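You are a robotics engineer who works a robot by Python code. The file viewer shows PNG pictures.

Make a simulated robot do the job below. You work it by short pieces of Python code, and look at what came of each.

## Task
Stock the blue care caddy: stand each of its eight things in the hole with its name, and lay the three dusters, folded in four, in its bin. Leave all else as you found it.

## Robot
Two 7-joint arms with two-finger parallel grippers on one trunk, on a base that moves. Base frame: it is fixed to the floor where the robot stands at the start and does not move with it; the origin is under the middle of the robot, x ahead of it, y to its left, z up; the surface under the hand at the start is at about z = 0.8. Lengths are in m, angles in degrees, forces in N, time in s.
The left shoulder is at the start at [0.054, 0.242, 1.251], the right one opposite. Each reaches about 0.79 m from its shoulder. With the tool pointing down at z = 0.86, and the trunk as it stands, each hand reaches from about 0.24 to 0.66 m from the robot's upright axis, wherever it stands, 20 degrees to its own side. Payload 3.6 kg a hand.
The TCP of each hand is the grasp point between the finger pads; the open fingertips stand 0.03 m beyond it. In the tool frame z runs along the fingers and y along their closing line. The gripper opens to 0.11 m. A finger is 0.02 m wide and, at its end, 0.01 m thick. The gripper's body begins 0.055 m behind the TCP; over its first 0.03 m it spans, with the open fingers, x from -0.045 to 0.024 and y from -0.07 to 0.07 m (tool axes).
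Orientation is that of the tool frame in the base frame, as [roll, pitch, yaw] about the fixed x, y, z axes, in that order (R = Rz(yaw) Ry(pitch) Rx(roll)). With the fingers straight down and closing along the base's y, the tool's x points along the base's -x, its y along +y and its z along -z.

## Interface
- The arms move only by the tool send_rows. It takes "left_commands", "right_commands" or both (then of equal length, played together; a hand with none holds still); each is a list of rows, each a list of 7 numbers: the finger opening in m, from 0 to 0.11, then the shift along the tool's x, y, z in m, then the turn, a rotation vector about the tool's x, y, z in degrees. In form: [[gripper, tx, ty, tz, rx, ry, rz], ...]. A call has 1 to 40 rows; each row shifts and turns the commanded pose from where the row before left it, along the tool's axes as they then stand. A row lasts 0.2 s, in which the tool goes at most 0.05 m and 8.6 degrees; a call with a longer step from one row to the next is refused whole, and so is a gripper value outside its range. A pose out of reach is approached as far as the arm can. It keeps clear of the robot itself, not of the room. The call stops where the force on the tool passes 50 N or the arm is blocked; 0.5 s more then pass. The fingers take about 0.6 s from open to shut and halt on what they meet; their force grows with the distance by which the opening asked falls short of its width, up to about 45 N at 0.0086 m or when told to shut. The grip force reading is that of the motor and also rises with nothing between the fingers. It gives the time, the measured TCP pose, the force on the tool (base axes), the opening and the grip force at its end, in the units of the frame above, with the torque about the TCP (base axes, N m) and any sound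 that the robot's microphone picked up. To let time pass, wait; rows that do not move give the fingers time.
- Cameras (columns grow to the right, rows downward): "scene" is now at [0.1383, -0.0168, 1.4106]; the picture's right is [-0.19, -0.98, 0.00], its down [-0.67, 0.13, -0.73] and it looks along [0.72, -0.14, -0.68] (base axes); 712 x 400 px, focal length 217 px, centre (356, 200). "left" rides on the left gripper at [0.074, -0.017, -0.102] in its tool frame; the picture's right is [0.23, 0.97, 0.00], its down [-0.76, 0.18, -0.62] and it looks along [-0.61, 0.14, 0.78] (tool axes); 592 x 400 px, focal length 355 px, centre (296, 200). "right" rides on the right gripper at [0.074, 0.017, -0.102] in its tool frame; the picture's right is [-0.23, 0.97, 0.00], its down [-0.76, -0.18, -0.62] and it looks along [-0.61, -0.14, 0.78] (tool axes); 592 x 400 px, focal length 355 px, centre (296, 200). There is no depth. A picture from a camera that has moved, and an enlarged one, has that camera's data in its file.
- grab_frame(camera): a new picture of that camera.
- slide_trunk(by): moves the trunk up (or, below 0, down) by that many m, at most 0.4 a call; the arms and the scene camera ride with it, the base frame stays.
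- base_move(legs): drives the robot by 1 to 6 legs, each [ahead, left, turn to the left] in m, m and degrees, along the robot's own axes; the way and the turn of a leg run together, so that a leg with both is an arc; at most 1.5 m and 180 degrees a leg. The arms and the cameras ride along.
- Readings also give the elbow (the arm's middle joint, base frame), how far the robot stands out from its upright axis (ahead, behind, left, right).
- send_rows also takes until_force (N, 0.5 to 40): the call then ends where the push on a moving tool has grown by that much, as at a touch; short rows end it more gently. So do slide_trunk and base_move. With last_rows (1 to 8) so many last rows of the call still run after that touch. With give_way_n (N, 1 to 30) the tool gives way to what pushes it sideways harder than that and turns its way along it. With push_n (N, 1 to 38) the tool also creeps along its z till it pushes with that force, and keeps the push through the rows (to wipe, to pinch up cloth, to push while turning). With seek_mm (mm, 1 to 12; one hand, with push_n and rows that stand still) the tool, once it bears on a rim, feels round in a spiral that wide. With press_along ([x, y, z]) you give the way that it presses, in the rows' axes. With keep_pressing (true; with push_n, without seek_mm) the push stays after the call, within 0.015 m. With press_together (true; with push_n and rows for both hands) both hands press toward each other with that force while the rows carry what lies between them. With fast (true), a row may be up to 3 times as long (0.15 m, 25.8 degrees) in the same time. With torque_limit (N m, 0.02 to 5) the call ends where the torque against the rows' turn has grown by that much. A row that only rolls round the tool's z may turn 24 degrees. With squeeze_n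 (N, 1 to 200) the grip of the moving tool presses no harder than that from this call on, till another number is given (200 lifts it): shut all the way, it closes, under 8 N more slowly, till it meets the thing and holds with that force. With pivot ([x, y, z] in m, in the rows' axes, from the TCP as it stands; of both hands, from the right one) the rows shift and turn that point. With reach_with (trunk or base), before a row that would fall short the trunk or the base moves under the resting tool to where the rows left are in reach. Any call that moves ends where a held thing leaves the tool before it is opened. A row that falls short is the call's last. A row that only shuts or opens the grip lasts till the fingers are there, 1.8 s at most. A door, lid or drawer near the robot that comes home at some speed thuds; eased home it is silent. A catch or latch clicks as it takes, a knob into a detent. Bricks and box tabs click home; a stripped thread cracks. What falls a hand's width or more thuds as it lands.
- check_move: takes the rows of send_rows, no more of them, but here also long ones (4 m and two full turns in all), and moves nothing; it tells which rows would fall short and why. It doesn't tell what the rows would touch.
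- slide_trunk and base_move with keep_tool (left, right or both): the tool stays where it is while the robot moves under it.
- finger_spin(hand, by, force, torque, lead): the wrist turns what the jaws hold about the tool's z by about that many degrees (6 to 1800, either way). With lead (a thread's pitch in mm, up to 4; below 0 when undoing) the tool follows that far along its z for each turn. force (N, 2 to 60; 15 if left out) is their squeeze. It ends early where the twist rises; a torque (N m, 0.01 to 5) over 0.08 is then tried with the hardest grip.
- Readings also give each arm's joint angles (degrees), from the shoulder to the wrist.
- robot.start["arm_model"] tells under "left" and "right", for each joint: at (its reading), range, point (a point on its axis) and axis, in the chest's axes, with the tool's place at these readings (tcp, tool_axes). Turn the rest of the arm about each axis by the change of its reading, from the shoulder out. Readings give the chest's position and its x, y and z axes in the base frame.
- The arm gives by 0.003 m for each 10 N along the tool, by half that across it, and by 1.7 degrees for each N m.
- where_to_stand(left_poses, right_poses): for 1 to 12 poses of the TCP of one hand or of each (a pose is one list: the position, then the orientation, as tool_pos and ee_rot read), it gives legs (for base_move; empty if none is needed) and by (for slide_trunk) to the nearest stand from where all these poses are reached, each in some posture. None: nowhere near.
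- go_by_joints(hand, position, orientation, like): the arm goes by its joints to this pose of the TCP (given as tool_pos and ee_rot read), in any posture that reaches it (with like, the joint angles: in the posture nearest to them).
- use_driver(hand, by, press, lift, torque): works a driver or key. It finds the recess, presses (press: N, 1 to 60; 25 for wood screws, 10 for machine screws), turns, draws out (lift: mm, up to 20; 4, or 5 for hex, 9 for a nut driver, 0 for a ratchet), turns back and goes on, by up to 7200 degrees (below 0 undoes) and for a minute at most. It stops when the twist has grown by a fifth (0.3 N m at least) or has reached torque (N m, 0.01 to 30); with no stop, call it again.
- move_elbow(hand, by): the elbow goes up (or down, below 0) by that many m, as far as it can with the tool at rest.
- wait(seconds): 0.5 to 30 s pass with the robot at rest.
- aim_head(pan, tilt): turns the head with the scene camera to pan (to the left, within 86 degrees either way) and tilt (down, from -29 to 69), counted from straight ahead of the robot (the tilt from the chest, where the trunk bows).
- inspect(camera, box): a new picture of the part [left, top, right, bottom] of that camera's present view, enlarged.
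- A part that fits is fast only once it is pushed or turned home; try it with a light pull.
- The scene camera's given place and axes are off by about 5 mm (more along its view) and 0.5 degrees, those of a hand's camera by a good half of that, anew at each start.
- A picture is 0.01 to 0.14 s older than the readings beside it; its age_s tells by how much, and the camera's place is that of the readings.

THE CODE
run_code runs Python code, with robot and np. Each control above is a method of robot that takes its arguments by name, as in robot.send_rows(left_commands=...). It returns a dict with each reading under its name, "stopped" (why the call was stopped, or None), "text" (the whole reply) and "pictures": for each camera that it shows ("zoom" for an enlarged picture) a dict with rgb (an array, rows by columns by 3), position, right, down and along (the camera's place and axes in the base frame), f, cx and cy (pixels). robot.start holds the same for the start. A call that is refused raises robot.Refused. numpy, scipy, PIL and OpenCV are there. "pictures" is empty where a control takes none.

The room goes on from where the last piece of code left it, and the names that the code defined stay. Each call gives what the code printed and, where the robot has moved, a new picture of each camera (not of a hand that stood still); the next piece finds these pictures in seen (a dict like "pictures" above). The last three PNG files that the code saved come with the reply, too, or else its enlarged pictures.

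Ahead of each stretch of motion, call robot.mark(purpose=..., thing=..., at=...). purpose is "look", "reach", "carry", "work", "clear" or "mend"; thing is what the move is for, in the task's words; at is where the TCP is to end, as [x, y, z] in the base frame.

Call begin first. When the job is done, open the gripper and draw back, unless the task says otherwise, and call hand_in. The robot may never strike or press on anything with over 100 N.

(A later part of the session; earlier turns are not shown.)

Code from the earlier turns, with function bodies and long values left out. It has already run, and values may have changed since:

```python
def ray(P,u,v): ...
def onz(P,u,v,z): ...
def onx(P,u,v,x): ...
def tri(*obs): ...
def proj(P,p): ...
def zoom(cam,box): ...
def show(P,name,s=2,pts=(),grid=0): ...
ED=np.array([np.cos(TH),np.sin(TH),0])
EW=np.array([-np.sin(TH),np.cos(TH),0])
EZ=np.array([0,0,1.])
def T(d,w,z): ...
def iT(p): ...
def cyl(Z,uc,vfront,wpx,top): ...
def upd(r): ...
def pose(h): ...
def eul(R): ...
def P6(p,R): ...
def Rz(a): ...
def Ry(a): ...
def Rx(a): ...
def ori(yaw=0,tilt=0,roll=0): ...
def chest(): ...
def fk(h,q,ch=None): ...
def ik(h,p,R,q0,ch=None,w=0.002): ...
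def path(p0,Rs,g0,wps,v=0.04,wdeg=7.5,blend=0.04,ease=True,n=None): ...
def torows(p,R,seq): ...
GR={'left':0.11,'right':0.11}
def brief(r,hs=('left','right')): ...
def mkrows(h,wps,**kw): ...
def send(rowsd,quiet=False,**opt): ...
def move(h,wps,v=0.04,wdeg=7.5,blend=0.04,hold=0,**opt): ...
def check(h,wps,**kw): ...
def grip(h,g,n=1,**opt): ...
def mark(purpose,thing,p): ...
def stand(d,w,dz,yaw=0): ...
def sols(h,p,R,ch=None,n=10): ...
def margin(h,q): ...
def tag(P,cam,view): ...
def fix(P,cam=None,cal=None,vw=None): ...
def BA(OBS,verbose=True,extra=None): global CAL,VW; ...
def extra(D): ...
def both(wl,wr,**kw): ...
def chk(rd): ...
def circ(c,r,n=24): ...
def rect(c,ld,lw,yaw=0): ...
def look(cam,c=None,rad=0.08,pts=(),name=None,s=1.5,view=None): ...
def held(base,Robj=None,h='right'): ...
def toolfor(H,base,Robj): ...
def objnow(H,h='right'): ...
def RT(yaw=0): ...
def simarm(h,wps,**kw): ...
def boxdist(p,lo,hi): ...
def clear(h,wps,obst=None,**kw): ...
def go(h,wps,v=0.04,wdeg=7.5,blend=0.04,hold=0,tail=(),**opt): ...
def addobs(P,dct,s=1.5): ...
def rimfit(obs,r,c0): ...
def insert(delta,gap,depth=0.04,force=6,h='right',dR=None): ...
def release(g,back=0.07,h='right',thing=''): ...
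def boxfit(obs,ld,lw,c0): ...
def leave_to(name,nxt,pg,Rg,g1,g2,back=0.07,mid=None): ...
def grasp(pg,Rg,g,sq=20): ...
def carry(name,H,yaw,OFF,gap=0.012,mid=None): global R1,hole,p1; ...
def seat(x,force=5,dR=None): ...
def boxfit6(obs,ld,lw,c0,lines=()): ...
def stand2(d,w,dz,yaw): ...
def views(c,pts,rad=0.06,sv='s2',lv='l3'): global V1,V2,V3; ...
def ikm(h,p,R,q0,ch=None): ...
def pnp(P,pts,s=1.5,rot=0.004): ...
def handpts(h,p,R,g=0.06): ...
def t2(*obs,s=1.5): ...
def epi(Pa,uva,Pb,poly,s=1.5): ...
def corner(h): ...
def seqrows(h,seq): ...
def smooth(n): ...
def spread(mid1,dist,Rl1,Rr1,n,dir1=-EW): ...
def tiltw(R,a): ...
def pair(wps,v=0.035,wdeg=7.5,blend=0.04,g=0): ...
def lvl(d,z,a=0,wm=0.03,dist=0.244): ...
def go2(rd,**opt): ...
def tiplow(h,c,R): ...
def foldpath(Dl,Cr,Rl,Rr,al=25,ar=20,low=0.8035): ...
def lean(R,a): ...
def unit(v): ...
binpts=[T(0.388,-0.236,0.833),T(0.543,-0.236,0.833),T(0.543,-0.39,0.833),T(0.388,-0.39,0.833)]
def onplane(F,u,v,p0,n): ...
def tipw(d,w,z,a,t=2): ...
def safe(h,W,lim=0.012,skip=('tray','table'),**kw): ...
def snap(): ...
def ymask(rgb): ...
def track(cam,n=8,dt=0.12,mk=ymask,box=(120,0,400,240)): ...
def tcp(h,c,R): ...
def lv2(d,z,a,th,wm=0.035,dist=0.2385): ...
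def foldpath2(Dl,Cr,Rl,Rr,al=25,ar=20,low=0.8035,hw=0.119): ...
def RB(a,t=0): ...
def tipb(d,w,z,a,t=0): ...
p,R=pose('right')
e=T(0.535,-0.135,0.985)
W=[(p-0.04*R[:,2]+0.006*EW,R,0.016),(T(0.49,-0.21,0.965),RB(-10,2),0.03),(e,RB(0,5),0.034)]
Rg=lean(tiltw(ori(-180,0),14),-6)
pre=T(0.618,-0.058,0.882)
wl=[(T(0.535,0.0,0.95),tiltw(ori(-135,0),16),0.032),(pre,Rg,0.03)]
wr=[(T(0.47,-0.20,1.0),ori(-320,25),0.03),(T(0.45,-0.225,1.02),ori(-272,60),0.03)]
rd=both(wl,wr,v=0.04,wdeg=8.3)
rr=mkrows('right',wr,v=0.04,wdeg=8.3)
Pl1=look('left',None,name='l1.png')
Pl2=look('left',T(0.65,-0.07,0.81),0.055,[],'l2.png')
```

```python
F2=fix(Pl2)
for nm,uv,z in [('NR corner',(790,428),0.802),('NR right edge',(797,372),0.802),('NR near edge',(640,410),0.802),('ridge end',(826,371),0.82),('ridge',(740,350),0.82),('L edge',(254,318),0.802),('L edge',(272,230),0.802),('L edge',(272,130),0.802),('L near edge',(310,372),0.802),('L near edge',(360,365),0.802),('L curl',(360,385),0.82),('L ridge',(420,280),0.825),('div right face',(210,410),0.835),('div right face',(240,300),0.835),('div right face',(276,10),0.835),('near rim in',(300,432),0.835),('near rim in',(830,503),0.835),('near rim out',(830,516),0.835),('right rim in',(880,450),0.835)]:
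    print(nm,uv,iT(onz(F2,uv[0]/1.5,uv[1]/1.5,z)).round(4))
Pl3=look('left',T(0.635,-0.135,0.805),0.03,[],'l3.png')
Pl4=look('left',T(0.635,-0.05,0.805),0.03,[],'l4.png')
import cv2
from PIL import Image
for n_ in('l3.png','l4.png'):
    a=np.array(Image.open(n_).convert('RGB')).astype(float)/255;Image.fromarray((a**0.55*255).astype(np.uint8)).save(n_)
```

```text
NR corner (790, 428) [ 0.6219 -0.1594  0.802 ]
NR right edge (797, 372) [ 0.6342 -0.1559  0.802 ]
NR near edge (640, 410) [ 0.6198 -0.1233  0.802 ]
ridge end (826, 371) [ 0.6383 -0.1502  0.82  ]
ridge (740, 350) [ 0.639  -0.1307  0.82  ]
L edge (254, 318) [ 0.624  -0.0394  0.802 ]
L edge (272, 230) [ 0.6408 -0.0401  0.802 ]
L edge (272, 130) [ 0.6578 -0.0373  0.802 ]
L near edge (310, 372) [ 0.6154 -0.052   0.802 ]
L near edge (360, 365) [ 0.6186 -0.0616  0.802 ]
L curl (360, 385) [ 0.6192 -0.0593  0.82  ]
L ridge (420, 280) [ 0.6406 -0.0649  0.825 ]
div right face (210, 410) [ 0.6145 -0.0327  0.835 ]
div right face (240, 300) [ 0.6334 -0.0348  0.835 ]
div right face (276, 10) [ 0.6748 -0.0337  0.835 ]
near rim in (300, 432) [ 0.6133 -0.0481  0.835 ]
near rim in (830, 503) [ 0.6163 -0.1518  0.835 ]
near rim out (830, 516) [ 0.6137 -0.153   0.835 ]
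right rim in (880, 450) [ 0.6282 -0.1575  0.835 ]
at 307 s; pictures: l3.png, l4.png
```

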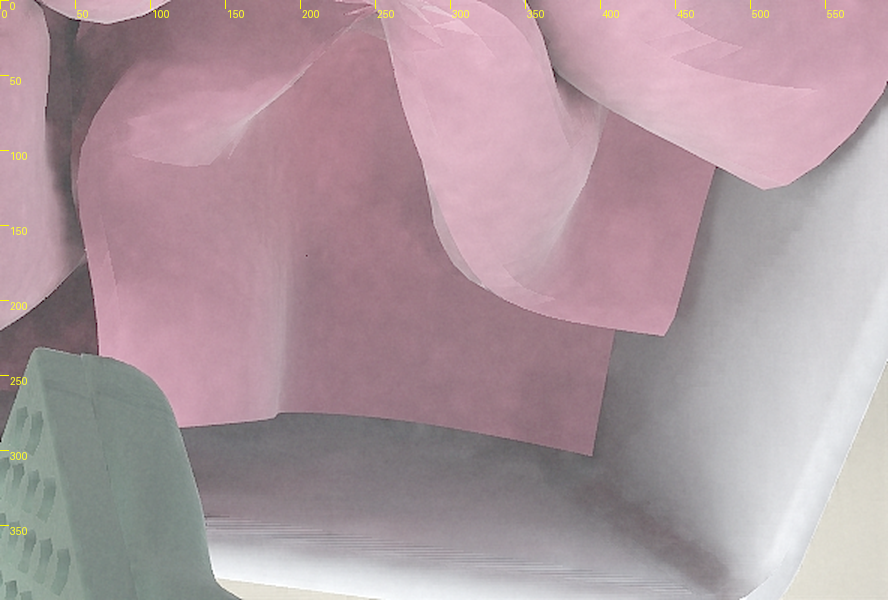

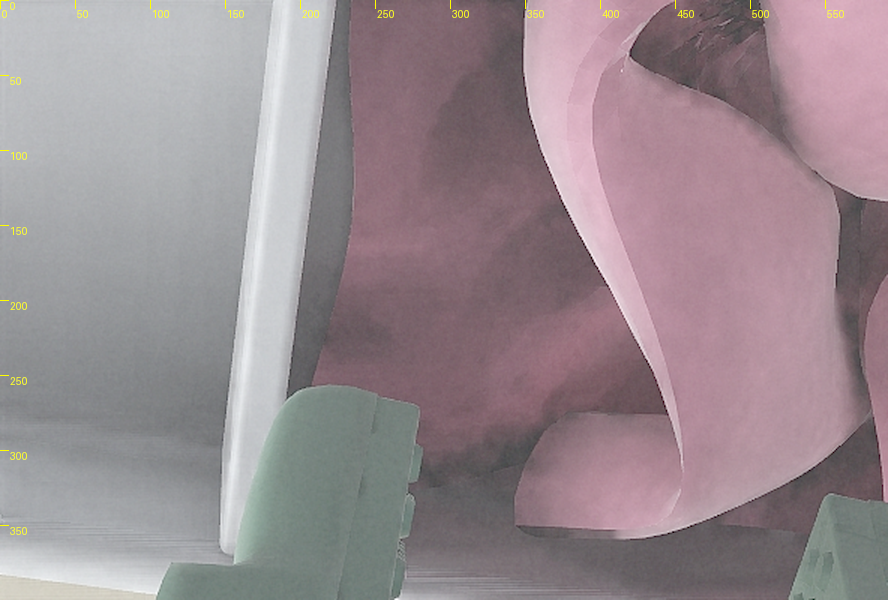

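```python
Rg=lean(tiltw(ori(-180,0),9),-5)
tipg=T(0.631,-0.130,0.804);pg=tipg-0.03*Rg[:,2]
Rp=lean(tiltw(ori(-180,0),11),-5);pre=T(0.6215,-0.124,0.874)
W=[(pre,Rp,0.023)]
clear('left',W+[(pg,Rg,0.023)],v=0.02);chk({'left':mkrows('left',W+[(pg,Rg,0.023)])})
p,R=pose('right');print(iT(p+0.03*R[:,2]))
```

```text
7 rows {'shelf': (0.028, 'row', 3, 'pt', 20), 'tshelf': (0.184, 'row', 0, 'pt', 22), 'wall': (0.052, 'row', 6, 'pt', 15), 'tray': (0.0, 'row', 3, 'pt', 18), 'items': (0.058, 'row', 6, 'pt', 10), 'front': (0.053, 'row', 6, 'pt', 4), 'table': (0.003, 'row', 6, 'pt', 16), 'brush': (0.137, 'row', 6, 'pt', 4), 'caddy': (0.065, 'row', 6, 'pt', 4)} ikerr 0.0215 minmargin 0 end q [  77.  -23.  -90.   22.   91.  -73. -110.]
left hand would fall short: row 3, 4 (row 3: joint 2 at its end (1 is at the shoulder); short by 0.02 m and 1.0 degrees; the last pose is in reach with the trunk moved by -0.15 m; with reach_with the robot looks for a place from which the rows are in reach)
[ 0.4503 -0.1991  1.0048]
at 307 s; pictures: scene
```

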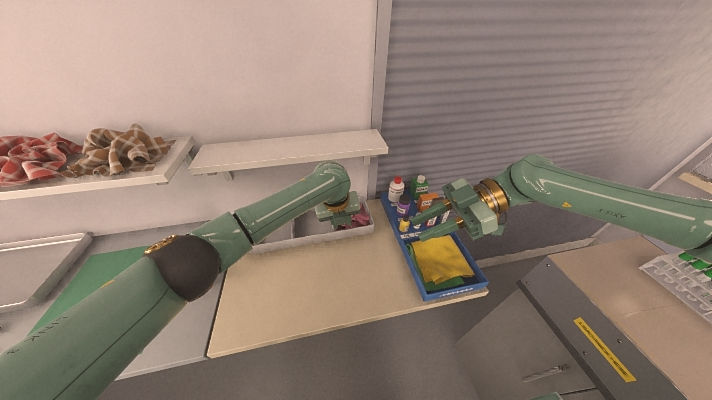

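```python
Rp=RB(-5,11);pre=T(0.6215,-0.126,0.876)
wr=[(T(0.50,-0.17,0.985),ori(-320,25),0.025),(T(0.585,-0.13,0.92),RB(-3,11),0.023),(pre,Rp,0.023)]
wl=[(T(0.565,-0.02,0.91),tiltw(ori(-165,0),14),0.028),(T(0.49,0.08,0.97),ori(-115,35),0.028),(T(0.455,0.125,0.985),ori(-90,82),0.028)]
safe('left',wl,skip=('tray',));safe('right',wr,skip=('tray',))
rl=mkrows('left',wl,v=0.04,wdeg=8.3);rr=[[0.03,0,0,0,0,0,0]]*2+mkrows('right',wr,v=0.04,wdeg=8.3);print(len(rl),len(rr))
n=max(len(rl),len(rr));rl+=[[0.028,0,0,0,0,0,0]]*(n-len(rl));rr+=[[0.023,0,0,0,0,0,0]]*(n-len(rr))
mark('reach','pink duster',pre)
r=go2({'left':rl,'right':rr})
Pr1=look('right',None,name='r1.png')
Pr2=look('right',T(0.635,-0.13,0.825),0.045,[T(0.6163,-0.1518,0.835),T(0.6282,-0.1575,0.835),T(0.6383,-0.1502,0.82)],'r2.png')
```

```text
left {'shelf': 0.02, 'tshelf': 0.056, 'wall': 0.087, 'tray': 0.016, 'items': 0.143, 'front': 0.14, 'table': 0.058, 'brush': 0.214, 'caddy': 0.149} q [ 36.  55. -47. 109. 153. -57. -70.]
right {'shelf': 0.026, 'tshelf': 0.345, 'wall': 0.11, 'tray': 0.001, 'items': 0.064, 'front': 0.07, 'table': 0.045, 'brush': 0.114, 'caddy': 0.071} q [  91.   19. -106.   75.   99.  -82.   84.]
18 17
t 310.6 stopped None
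left T [0.454  0.1247 0.9843] rot [178.4, 82.1, 81.5] F [0.0, 0.1, -0.4] w 0.0277 gf 0.1 q [25.0, 47.0, -30.3, 109.1, 143.3, -66.7, -58.2] el [0.2046 0.4594 0.994 ]
right T [ 0.6213 -0.1247  0.8751] rot [-175.1, 10.9, 173.8] F [0.1, -0.1, -0.2] w 0.0244 gf 0.1 q [84.3, 20.6, -94.8, 75.1, 94.7, -90.4, 85.0] el [ 0.4036 -0.3252  1.1281]
["left joints allow a turn about the tool's z of: [180.0, -250.0]", "right joints allow a turn about the tool's z of: [90.0, -250.0]"]
at 311 s; pictures: scene, right, left, r1.png, r2.png
```

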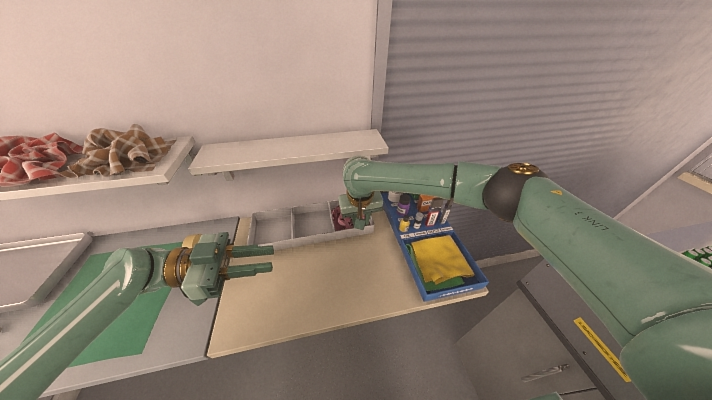

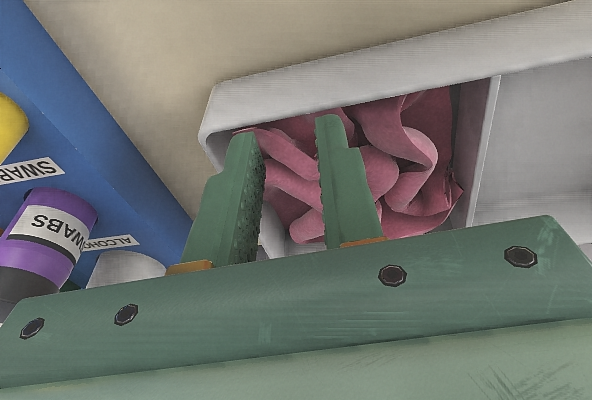

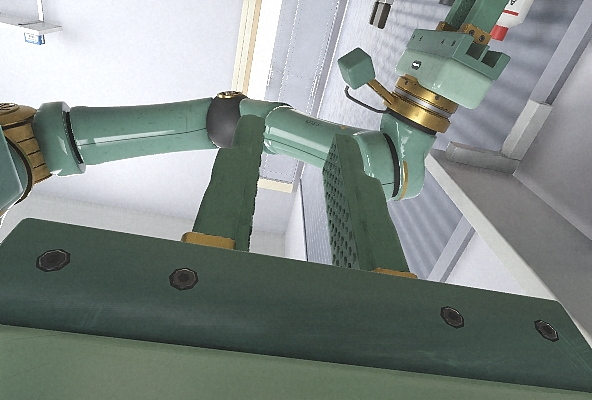

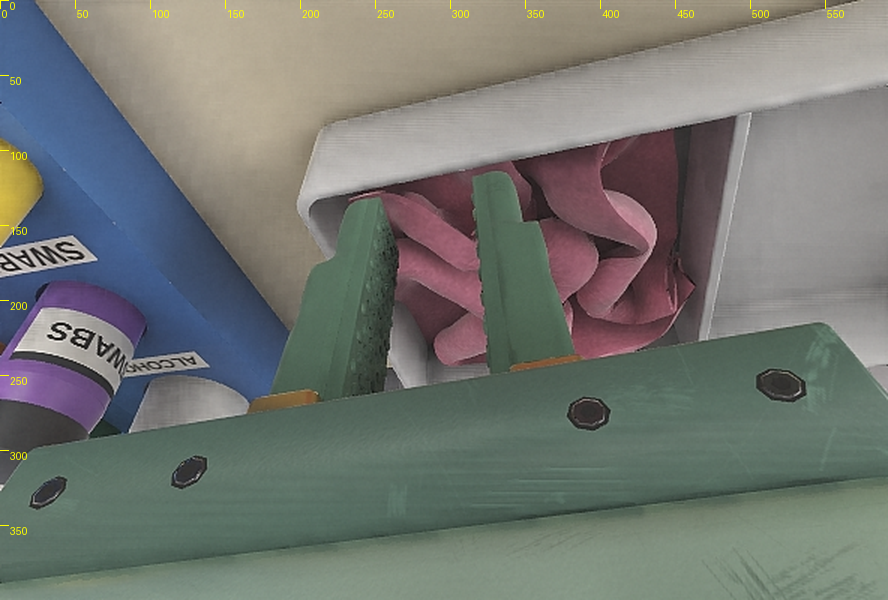

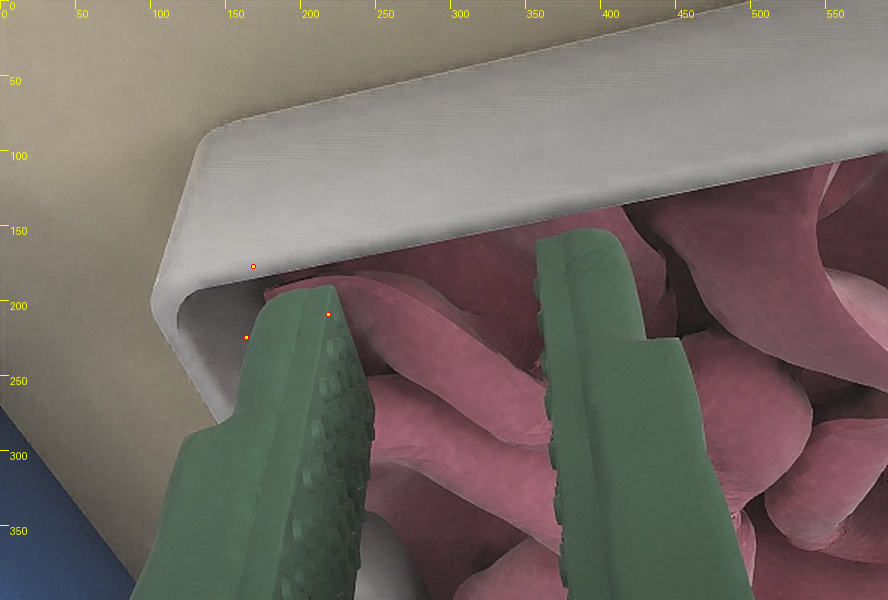

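```python
Fr2=fix(Pr2)
for nm,uv,z in [('near rim in',(400,251),0.835),('near rim in',(700,190),0.835),('near rim in',(200,290),0.835),('right rim in',(178,325),0.835),('right rim in',(230,410),0.835),('right rim out',(152,305),0.835),('right rim out',(217,420),0.835),('ridge end',(265,290),0.82),('ridge end',(265,290),0.826)]:
    print(nm,uv,iT(onz(Fr2,uv[0]/1.5,uv[1]/1.5,z)).round(4))
x,e=tri((Fr2,265/1.5,290/1.5),(F2,826/1.5,371/1.5));print(iT(x),e)
F1=fix(Pl1)
for uv in[(690,255),(740,140),(800,10),(697,262),(752,140)]:print(uv,iT(onz(F1,uv[0]/1.5,uv[1]/1.5,0.835)).round(4))
p,R=pose('right')
for y in(-.022,-.0122,.0122,.022):
    for x in (-.01,.01):
        q=p+R@np.array([x,y,0.03]);print(y,x,iT(q),(proj(Fr2,q)*1.5).round())
```

```text
near rim in (400, 251) [ 0.6178 -0.1314  0.835 ]
near rim in (700, 190) [ 0.6161 -0.0915  0.835 ]
near rim in (200, 290) [ 0.6187 -0.1607  0.835 ]
right rim in (178, 325) [ 0.6241 -0.1664  0.835 ]
right rim in (230, 410) [ 0.6419 -0.1656  0.835 ]
right rim out (152, 305) [ 0.6199 -0.1685  0.835 ]
right rim out (217, 420) [ 0.6436 -0.1684  0.835 ]
ridge end (265, 290) [ 0.6317 -0.1584  0.82  ]
ridge end (265, 290) [ 0.6273 -0.1557  0.826 ]
[ 0.6372 -0.1598  0.8105] [0.0026, 0.0026]
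(690, 255) [ 0.6222 -0.157   0.835 ]
(740, 140) [ 0.6634 -0.157   0.835 ]
(800, 10) [ 0.7026 -0.1581  0.835 ]
(697, 262) [ 0.62  -0.161  0.835]
(752, 140) [ 0.6643 -0.1613  0.835 ]
-0.022 -0.01 [ 0.6368 -0.149   0.8495] [309. 442.]
-0.022 0.01 [ 0.6171 -0.1493  0.8457] [261. 320.]
-0.0122 -0.01 [ 0.6368 -0.1392  0.8487] [375. 429.]
-0.0122 0.01 [ 0.6172 -0.1395  0.8449] [333. 305.]
0.0122 -0.01 [ 0.6369 -0.1149  0.8466] [547. 396.]
0.0122 0.01 [ 0.6172 -0.1152  0.8428] [517. 266.]
0.022 -0.01 [ 0.6369 -0.1051  0.8458] [618. 382.]
0.022 0.01 [ 0.6172 -0.1054  0.842 ] [594. 250.]
at 311 s; pictures: none, as the robot has not moved
```

```python
Rg=RB(-5,6.5)
t1=T(0.6325,-0.139,0.836);t2_=T(0.6335,-0.1405,0.802)
R1=RB(-5,8)
W=[(t1-0.03*R1[:,2],R1,0.021),(t2_-0.03*Rg[:,2],Rg,0.021)]
safe('right',W,v=0.01,skip=('tray','table'),lim=0.01)
mark('reach','pink duster',W[-1][0])
r=go('right',W,v=0.009,wdeg=3,blend=0.006,until_force=9)
Pr2=look('right',T(0.635,-0.14,0.82),0.045,[],'r2.png')
Ps2=look('scene',T(0.64,-0.13,0.83),0.06,[],'s2.png',view='s3')
```

```text
right {'shelf': 0.009, 'tshelf': 0.347, 'wall': 0.096, 'tray': 0.0, 'items': 0.047, 'front': 0.043, 'table': 0.001, 'brush': 0.127, 'caddy': 0.058} q [  83.   17. -100.   63.   99.  -84.   75.]
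Traceback (most recent call last):
  File "code179", line 5, in <module>
    safe('right',W,v=0.01,skip=('tray','table'),lim=0.01)
    ~~~~^^^^^^^^^^^^^^^^^^^^^^^^^^^^^^^^^^^^^^^^^^^^^^^^^
  File "code137", line 9, in safe
    if bad: raise Exception(bad)
            ^^^^^^^^^^^^^^^^^^^^
Exception: {'shelf': 0.009}
at 311 s; pictures: none, as the robot has not moved
```

```python
Rg=RB(-5,8.5);R1=RB(-5,9.5)
W=[(t1-0.03*R1[:,2],R1,0.021),(t2_-0.03*Rg[:,2],Rg,0.021)]
safe('right',W,v=0.01,skip=('tray','table'),lim=0.012)
mark('reach','pink duster',W[-1][0])
r=go('right',W,v=0.009,wdeg=3,blend=0.006,until_force=9)
Pr2=look('right',T(0.635,-0.14,0.82),0.045,[],'r2.png')
Ps2=look('scene',T(0.64,-0.13,0.83),0.06,[],'s2.png',view='s3')
```

```text
right {'shelf': 0.015, 'tshelf': 0.347, 'wall': 0.1, 'tray': 0.0, 'items': 0.048, 'front': 0.043, 'table': 0.001, 'brush': 0.127, 'caddy': 0.058} q [  83.   18. -101.   65.   96.  -82.   77.]
t 312.9 stopped stopped in row 6 (right hand): the force on the tool changed by as much as was asked; the commanded pose now lies on the row's line, as far along as the tool got
right T [ 0.6285 -0.1374  0.8447] rot [-174.9, 9.1, 173.9] F [0.0, 0.0, 0.0] w 0.0215 gf 0.1 q [81.0, 19.2, -94.2, 68.3, 93.6, -87.7, 78.9] el [ 0.4008 -0.3185  1.111 ]
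["right joints allow a turn about the tool's z of: [90.0, -250.0]", "stopped in row 6 (right hand): the force on the tool changed by as much as was asked; the commanded pose now lies on the row's line, as far along as the tool got"]
at 313 s; pictures: scene, right, r2.png, s2.png
```

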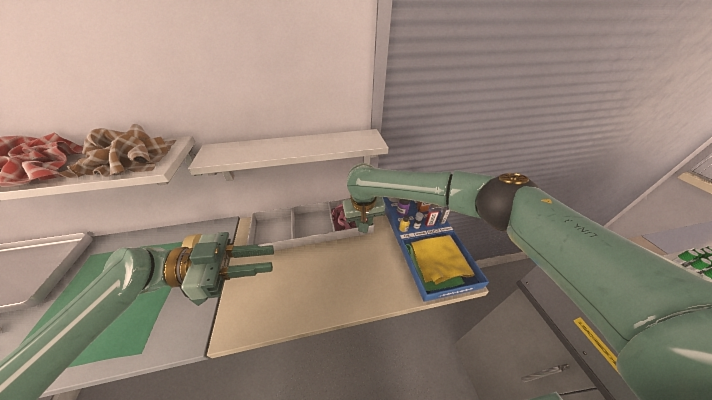

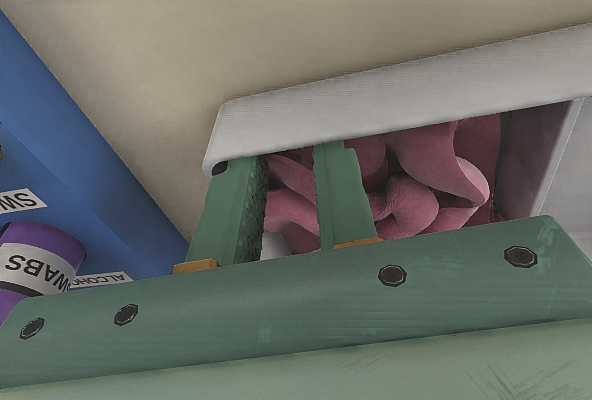

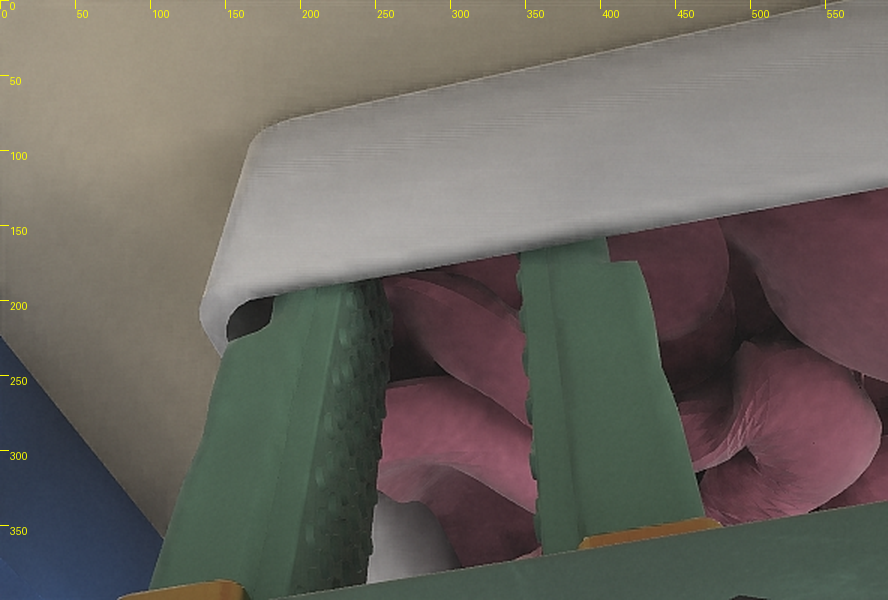

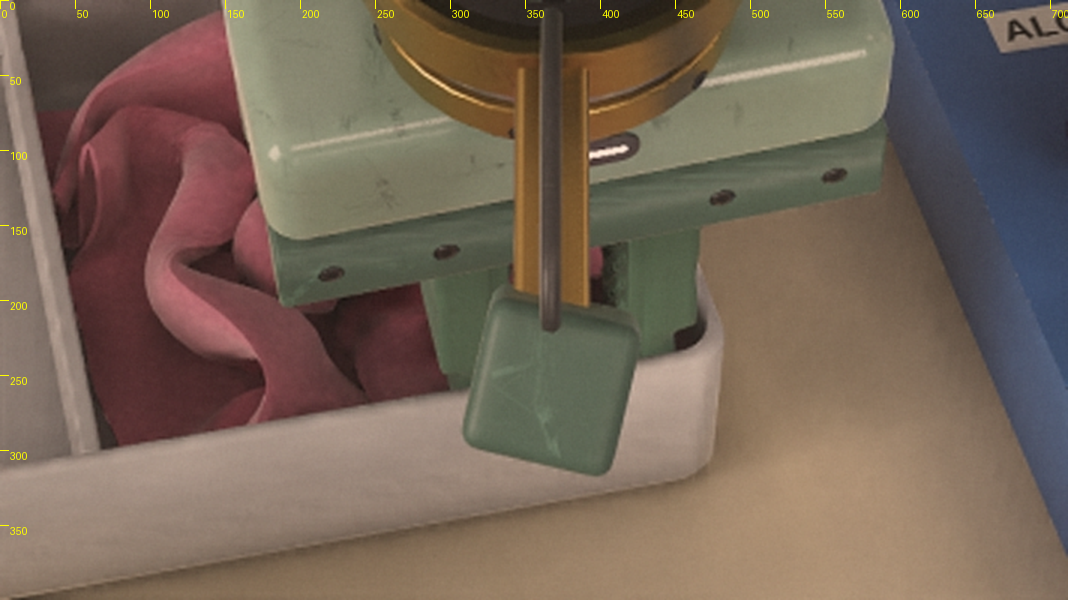

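```python
Rg=RB(-6,8.5)
t1=T(0.633,-0.137,0.8165);t2_=T(0.6335,-0.137,0.802)
W=[(t1-0.03*Rg[:,2],Rg,0.021),(t2_-0.03*Rg[:,2],Rg,0.021)]
mark('reach','pink duster',W[-1][0])
r=go('right',W,v=0.006,wdeg=3,blend=0.002,until_force=9)
Pr2=look('right',T(0.635,-0.14,0.82),0.045,[],'r2.png')
```

```text
t 314.4 stopped stopped in row 5 (right hand): the force on the tool changed by as much as was asked; the commanded pose now lies on the row's line, as far along as the tool got
right T [ 0.6291 -0.1342  0.8421] rot [-174.1, 8.3, 174.1] F [0.4, -0.1, 2.8] w 0.0215 gf 0.3 q [80.8, 17.8, -94.2, 66.3, 94.2, -88.7, 78.5] el [ 0.4029 -0.3099  1.1089]
["right joints allow a turn about the tool's z of: [90.0, -250.0]", "stopped in row 5 (right hand): the force on the tool changed by as much as was asked; the commanded pose now lies on the row's line, as far along as the tool got"]
at 314 s; pictures: scene, right, r2.png
```

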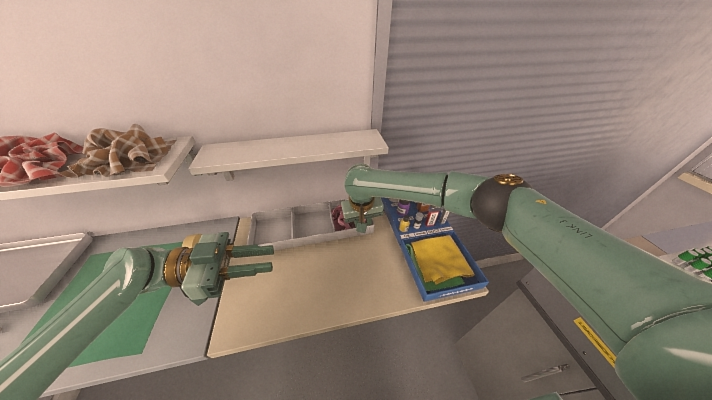

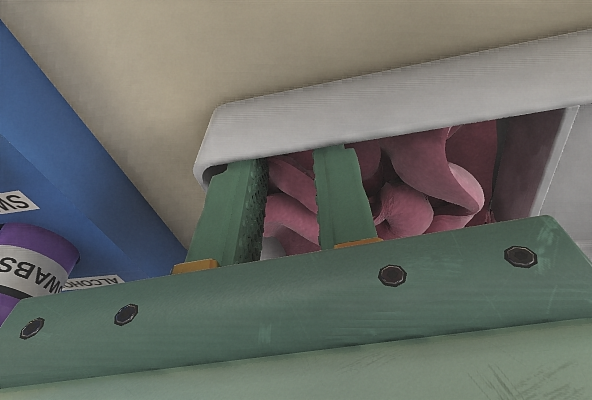

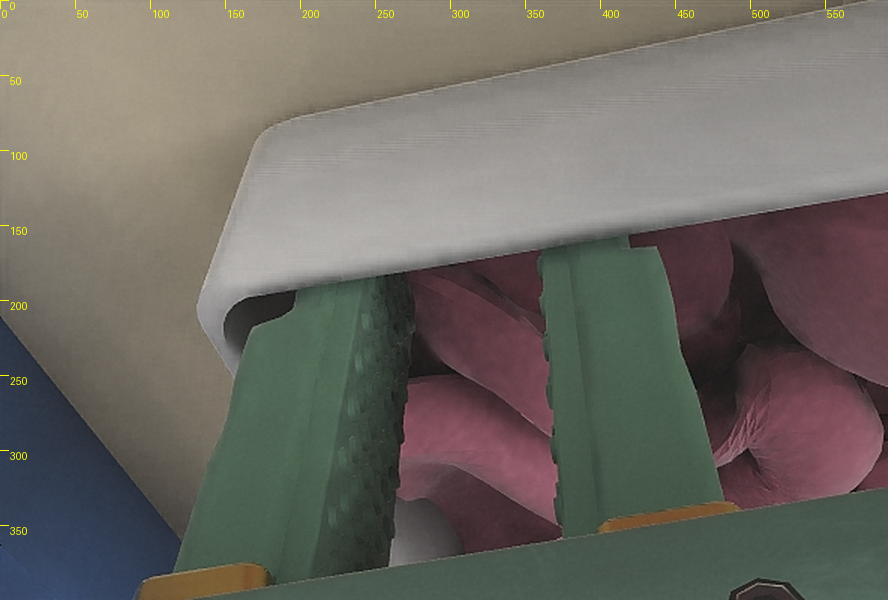

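```python
mark('reach','pink duster',pose('right')[0])
r=send({'right':[[0.021,0,0,0,0,0,0]]*3+[[0,0,0,0,0,0,0]]},push_n=5,squeeze_n=200)
Pr2=look('right',T(0.635,-0.14,0.82),0.045,[],'r2.png')
```

```text
t 320.2 stopped None
right T [ 0.6287 -0.1343  0.8415] rot [-174.0, 8.0, 174.2] F [-0.9, -1.0, 4.8] w 0.0017 gf 11.7 q [80.6, 17.5, -94.1, 65.8, 94.4, -88.9, 78.3] el [ 0.4028 -0.3091  1.1081]
["right joints allow a turn about the tool's z of: [90.0, -250.0]"]
at 320 s; pictures: scene, right, r2.png
```

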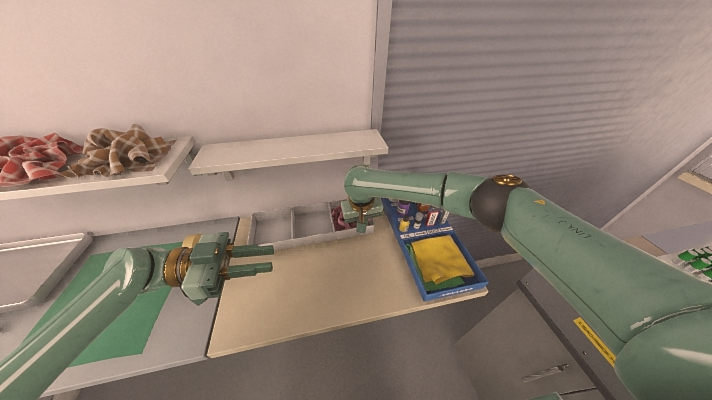

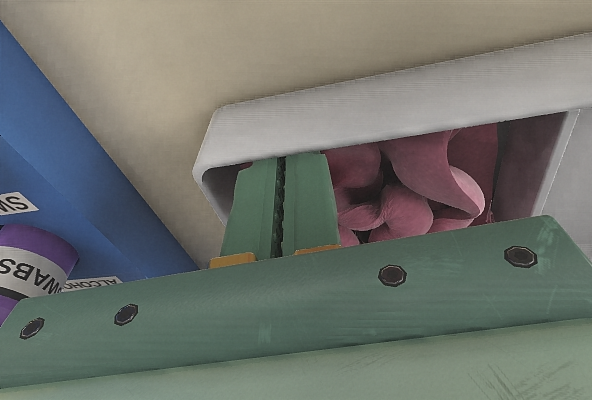

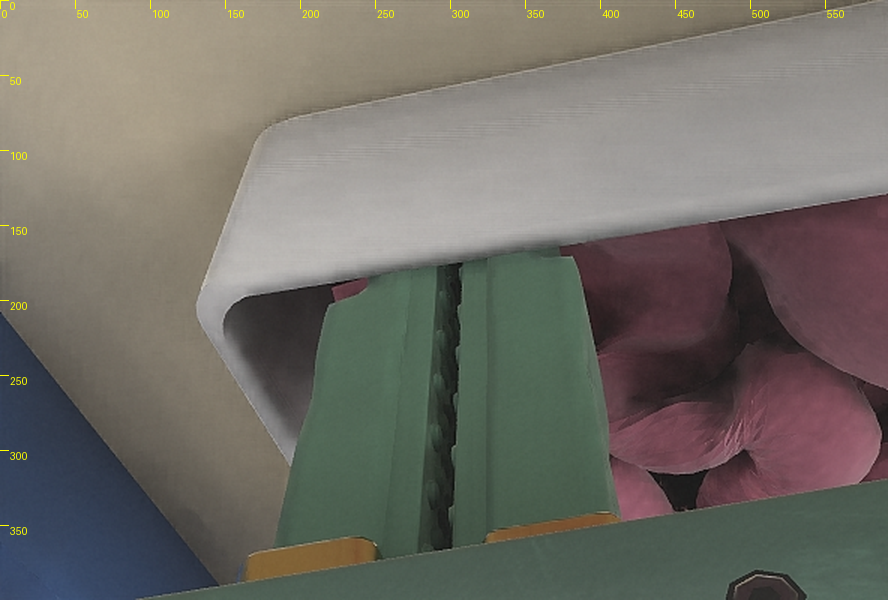

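```python
GR['right']=0
W=[(T(0.621,-0.131,0.888),RB(-4,13),0),(T(0.555,-0.11,0.955),RB(0,14),0),(T(0.485,-0.07,1.07),RB(0,8),0),(T(0.46,-0.045,1.185),RB(0,0),0)]
safe('right',W,v=0.028,lim=0.012)
mark('carry','pink duster',W[-1][0])
r=go('right',W,v=0.028,wdeg=5)
upd(robot.wait(seconds=0.6))
Pl,Ps,Pr=snap()
```

```text
right {'shelf': 0.018, 'tshelf': 0.299, 'wall': 0.103, 'tray': 0.0, 'items': 0.053, 'front': 0.054, 'table': 0.025, 'brush': 0.132, 'caddy': 0.063} q [ 126.   20.  -92.   98.  155. -115.  117.]
t 323.9 stopped None
right T [ 0.4589 -0.0443  1.182 ] rot [179.9, 0.5, 172.5] F [0.1, 0.2, -0.1] w 0.0017 gf 12.0 q [124.7, 20.0, -90.9, 99.2, 154.3, -115.2, 118.4] el [ 0.3803 -0.3222  1.3391]
["right joints allow a turn about the tool's z of: [80.0, -320.0]"]
at 326 s; pictures: scene, right, l1.png, s1.png, r1.png
```

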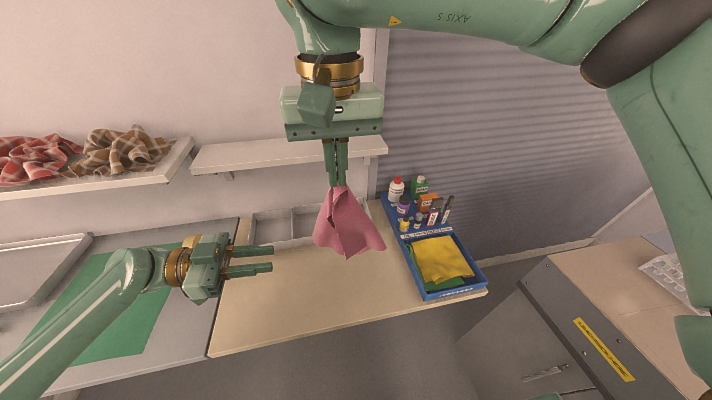

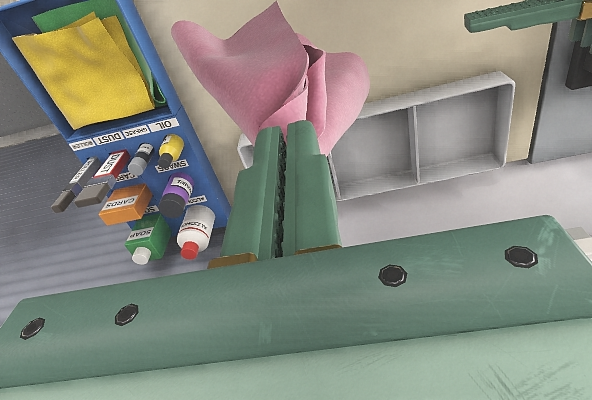

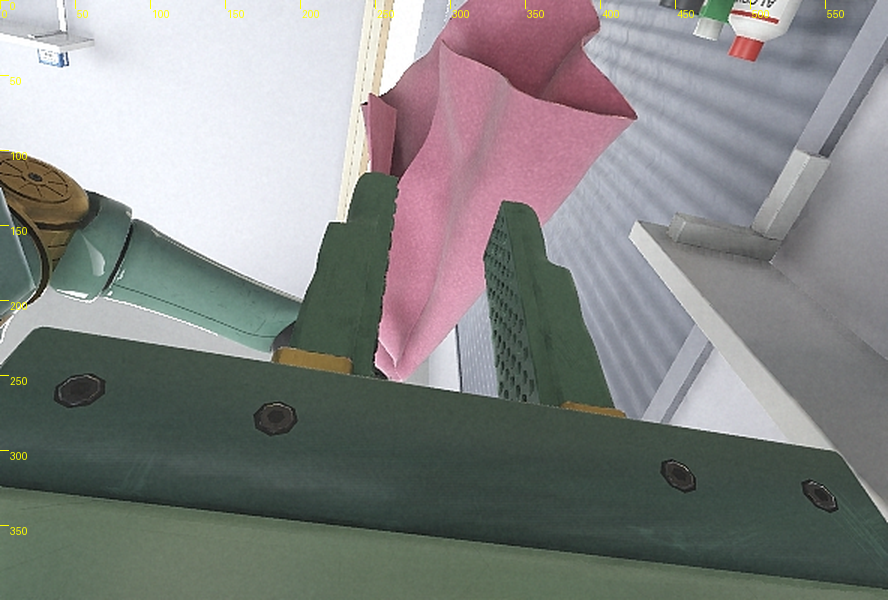

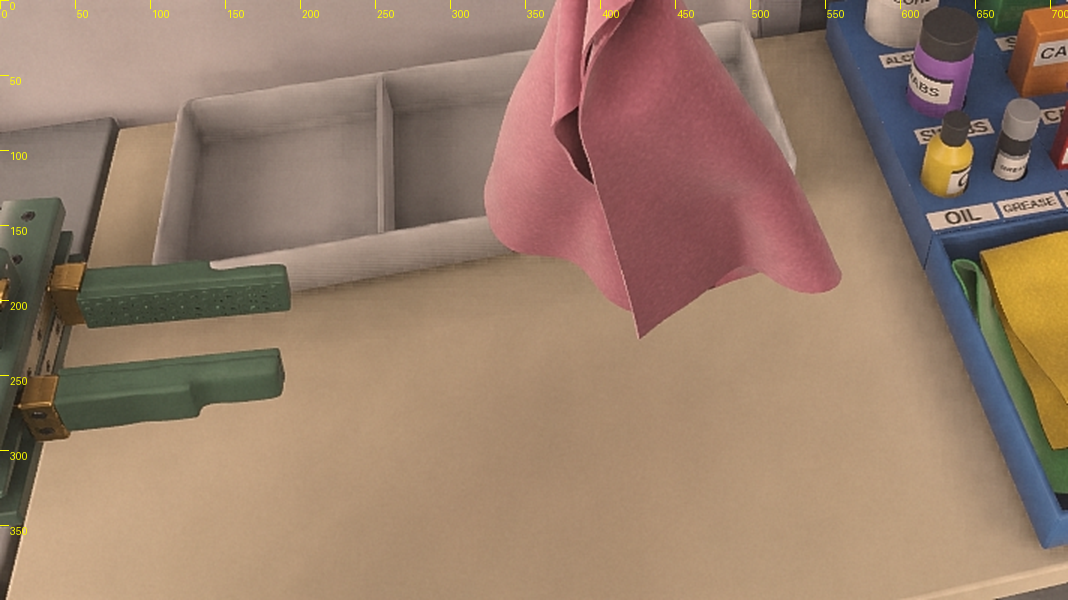

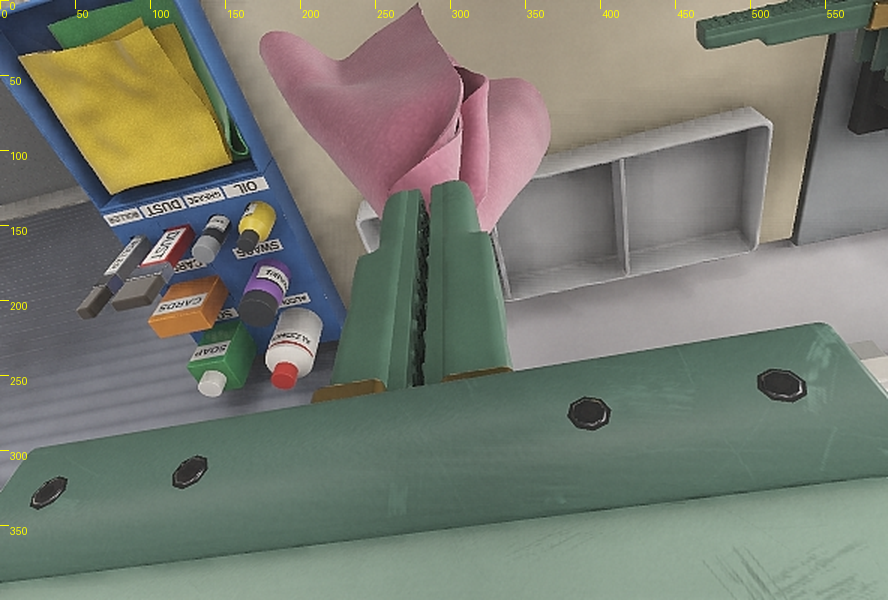

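```python
Ps2=look('scene',T(0.45,-0.045,1.11),0.07,[],'s2.png',view='s3')
Ps=look('scene',T(0.44,-0.045,1.03),0.12,[],'s1.png',view='s3')
Pl=look('left',T(0.44,-0.045,1.03),0.12,[],'l1.png')
Pr=look('right',None)
```

```text
at 329 s; pictures: s2.png, s1.png, l1.png
```

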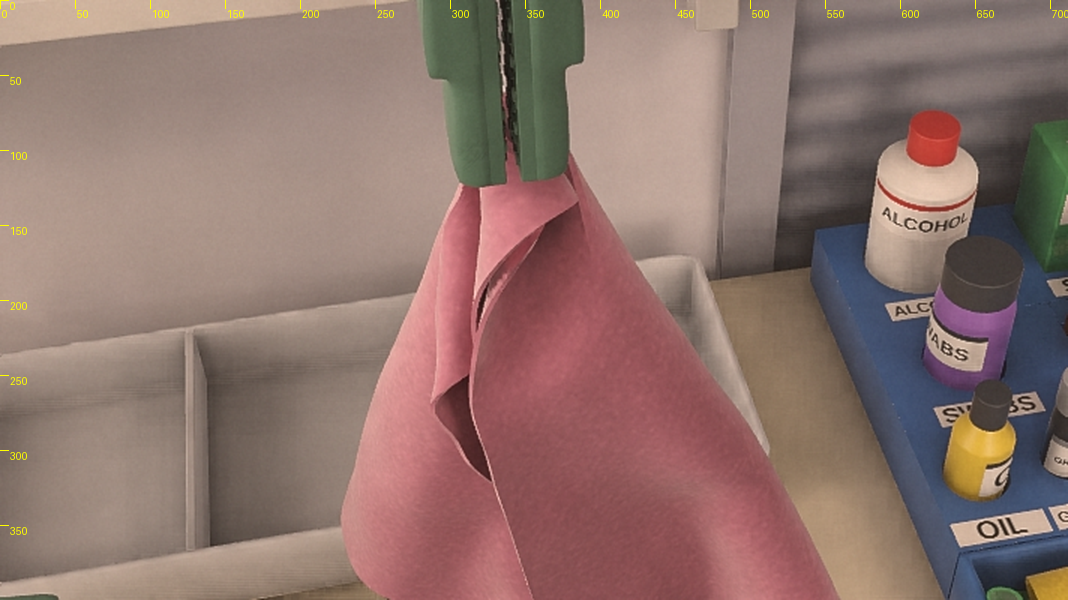

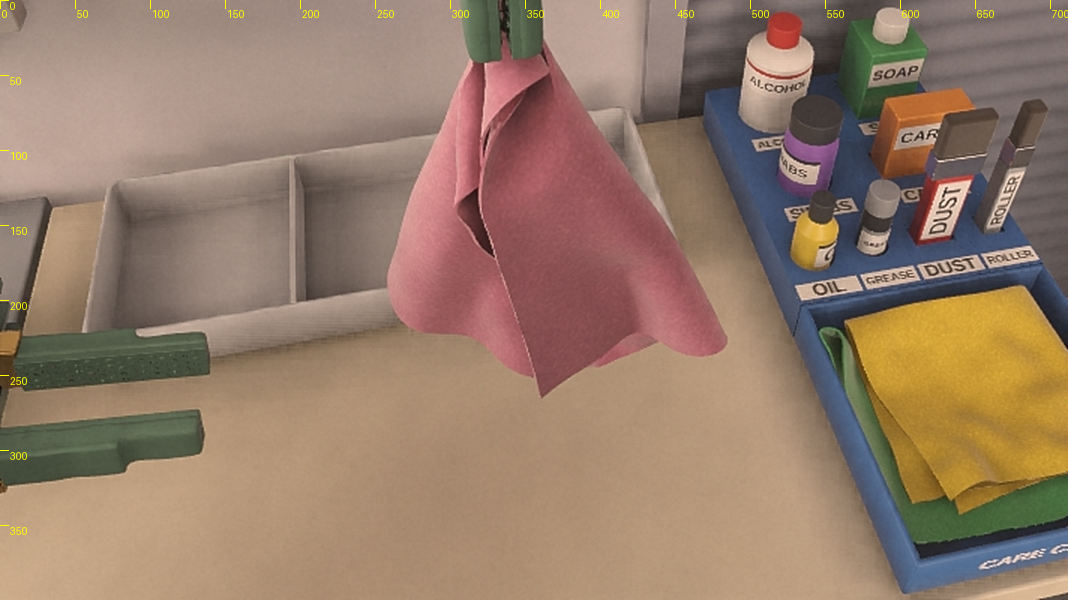

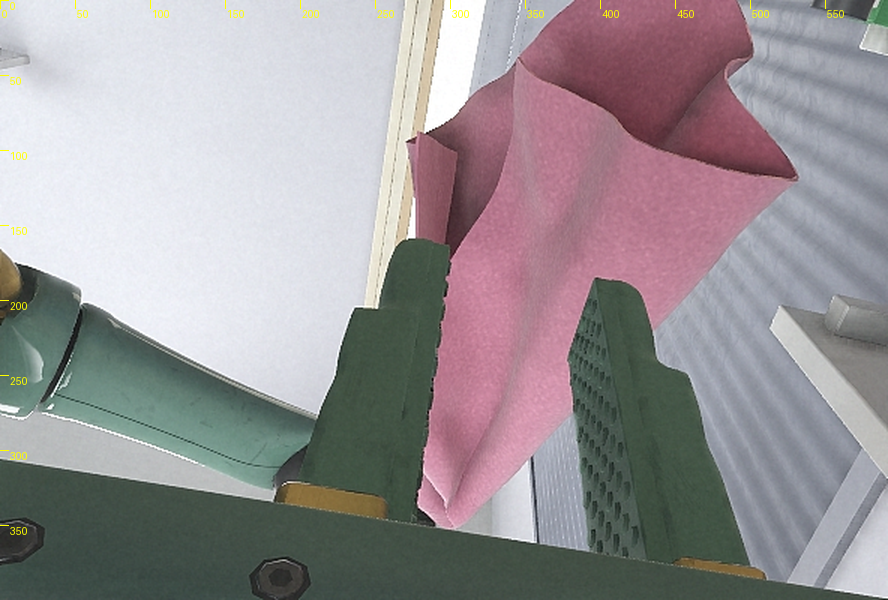

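```python
c=t2((Ps,541,397),(Pl,456,152))
t2((Ps,541,397),(Pl,408,142))
Pr2=look('right',T(0.42,-0.05,1.0),0.08,[c],'r2.png')
Ps3=look('scene',c,0.06,[c],'s3.png',view='s3')
Pl3=look('left',c,0.05,[c],'l3.png')
```

```text
[ 0.4318 -0.0437  0.9791] [0.0049, 0.0049]
[ 0.4206 -0.0438  0.9834] [0.0026, 0.0026]
at 329 s; pictures: r2.png, s3.png, l3.png
```

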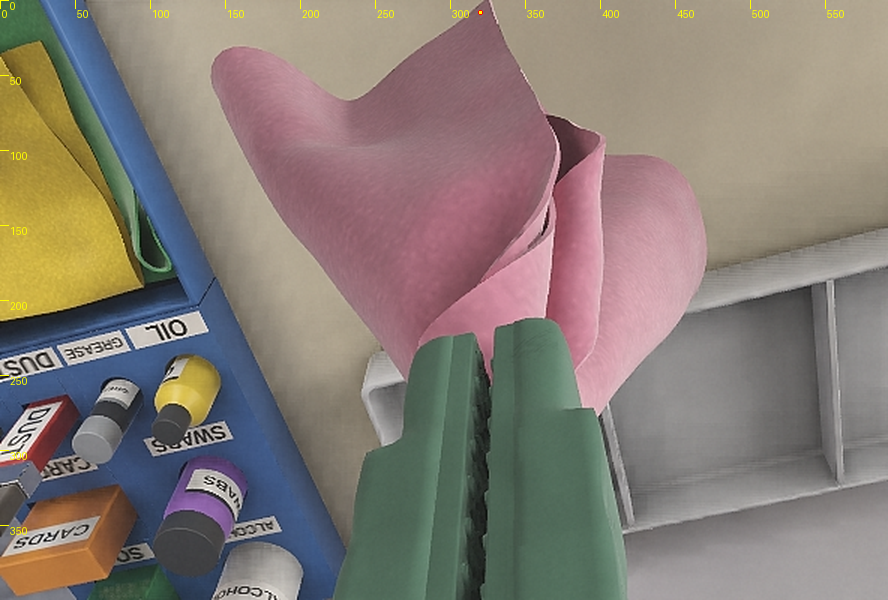

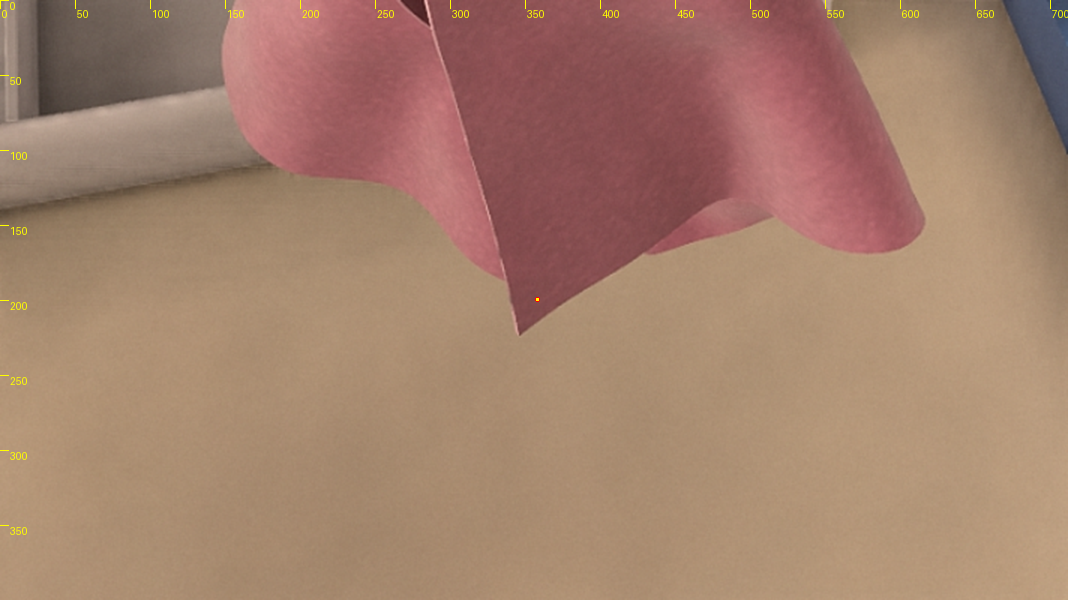

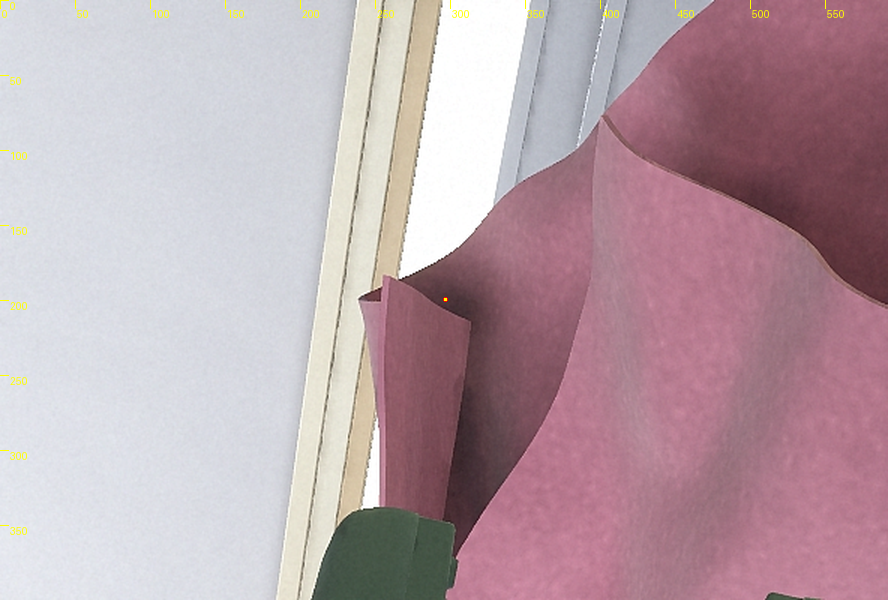

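```python
c=t2((Ps3,519,334),(Pl3,386,276),(Pr2,490,1))
eB=epi(Pl3,(440,305),Ps3,[(519,334),(570,297),(645,252),(705,207),(735,197)])
eA=epi(Pl3,(383,480),Ps3,[(519,334),(505,270),(480,190),(440,50),(428,0)])
for x in (eA,eB):print((iT(x)-iT(c)).round(4))
lob=t2((Ps3,222,50),(Pr2,707,240))
print(np.linalg.norm(c-pose('right')[0]+0.028*EZ))
```

```text
[ 0.4258 -0.0396  0.9775] [0.0007, 0.0041, 0.004]
[ 0.4308 -0.0532  0.9821] 0.0 [586. 288.]
[ 0.4267 -0.036   1.0092] 0.0 [496. 242.]
[0.0009 0.0036 0.0317]
[ 0.005  -0.0136  0.0046]
[0.5248 0.0159 0.9582] [0.0007, 0.0007]
0.17917058910435046
at 329 s; pictures: none, as the robot has not moved
```

```python
Rg=ori(-77,90)
c=T(0.4245,-0.040,0.978)
y0=Rg[:,1];print(y0@ED)
pg=c+0.008*EZ-0.008*Rg[:,2]+0.001*y0
W=[(pg-0.06*Rg[:,2],Rg,0.028),(pg,Rg,0.028)]
safe('left',W,skip=())
mark('reach','pink duster',pg)
r=go('left',W,v=0.03,blend=0.03)
Pl=look('left',c,0.04,[],'l1.png');Ps=look('scene',c,0.06,[],'s1.png',view='s3')
```

```text
0.9743700647852352
left {'shelf': 0.158, 'tshelf': 0.136, 'wall': 0.261, 'tray': 0.167, 'items': 0.264, 'front': 0.234, 'table': 0.084, 'brush': 0.294, 'caddy': 0.211} q [ 34.  37. -60. 119. 102. -16. -52.]
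t 331.0 stopped None
left T [ 0.4232 -0.0322  0.986 ] rot [-11.5, 89.8, -95.6] F [-0.1, 0.0, -0.2] w 0.0277 gf 0.1 q [20.7, 28.0, -44.0, 119.1, 97.0, -33.3, -45.9] el [0.1985 0.3699 0.9279]
["left joints allow a turn about the tool's z of: [130.0, -280.0]"]
at 331 s; pictures: scene, left, l1.png, s1.png
```

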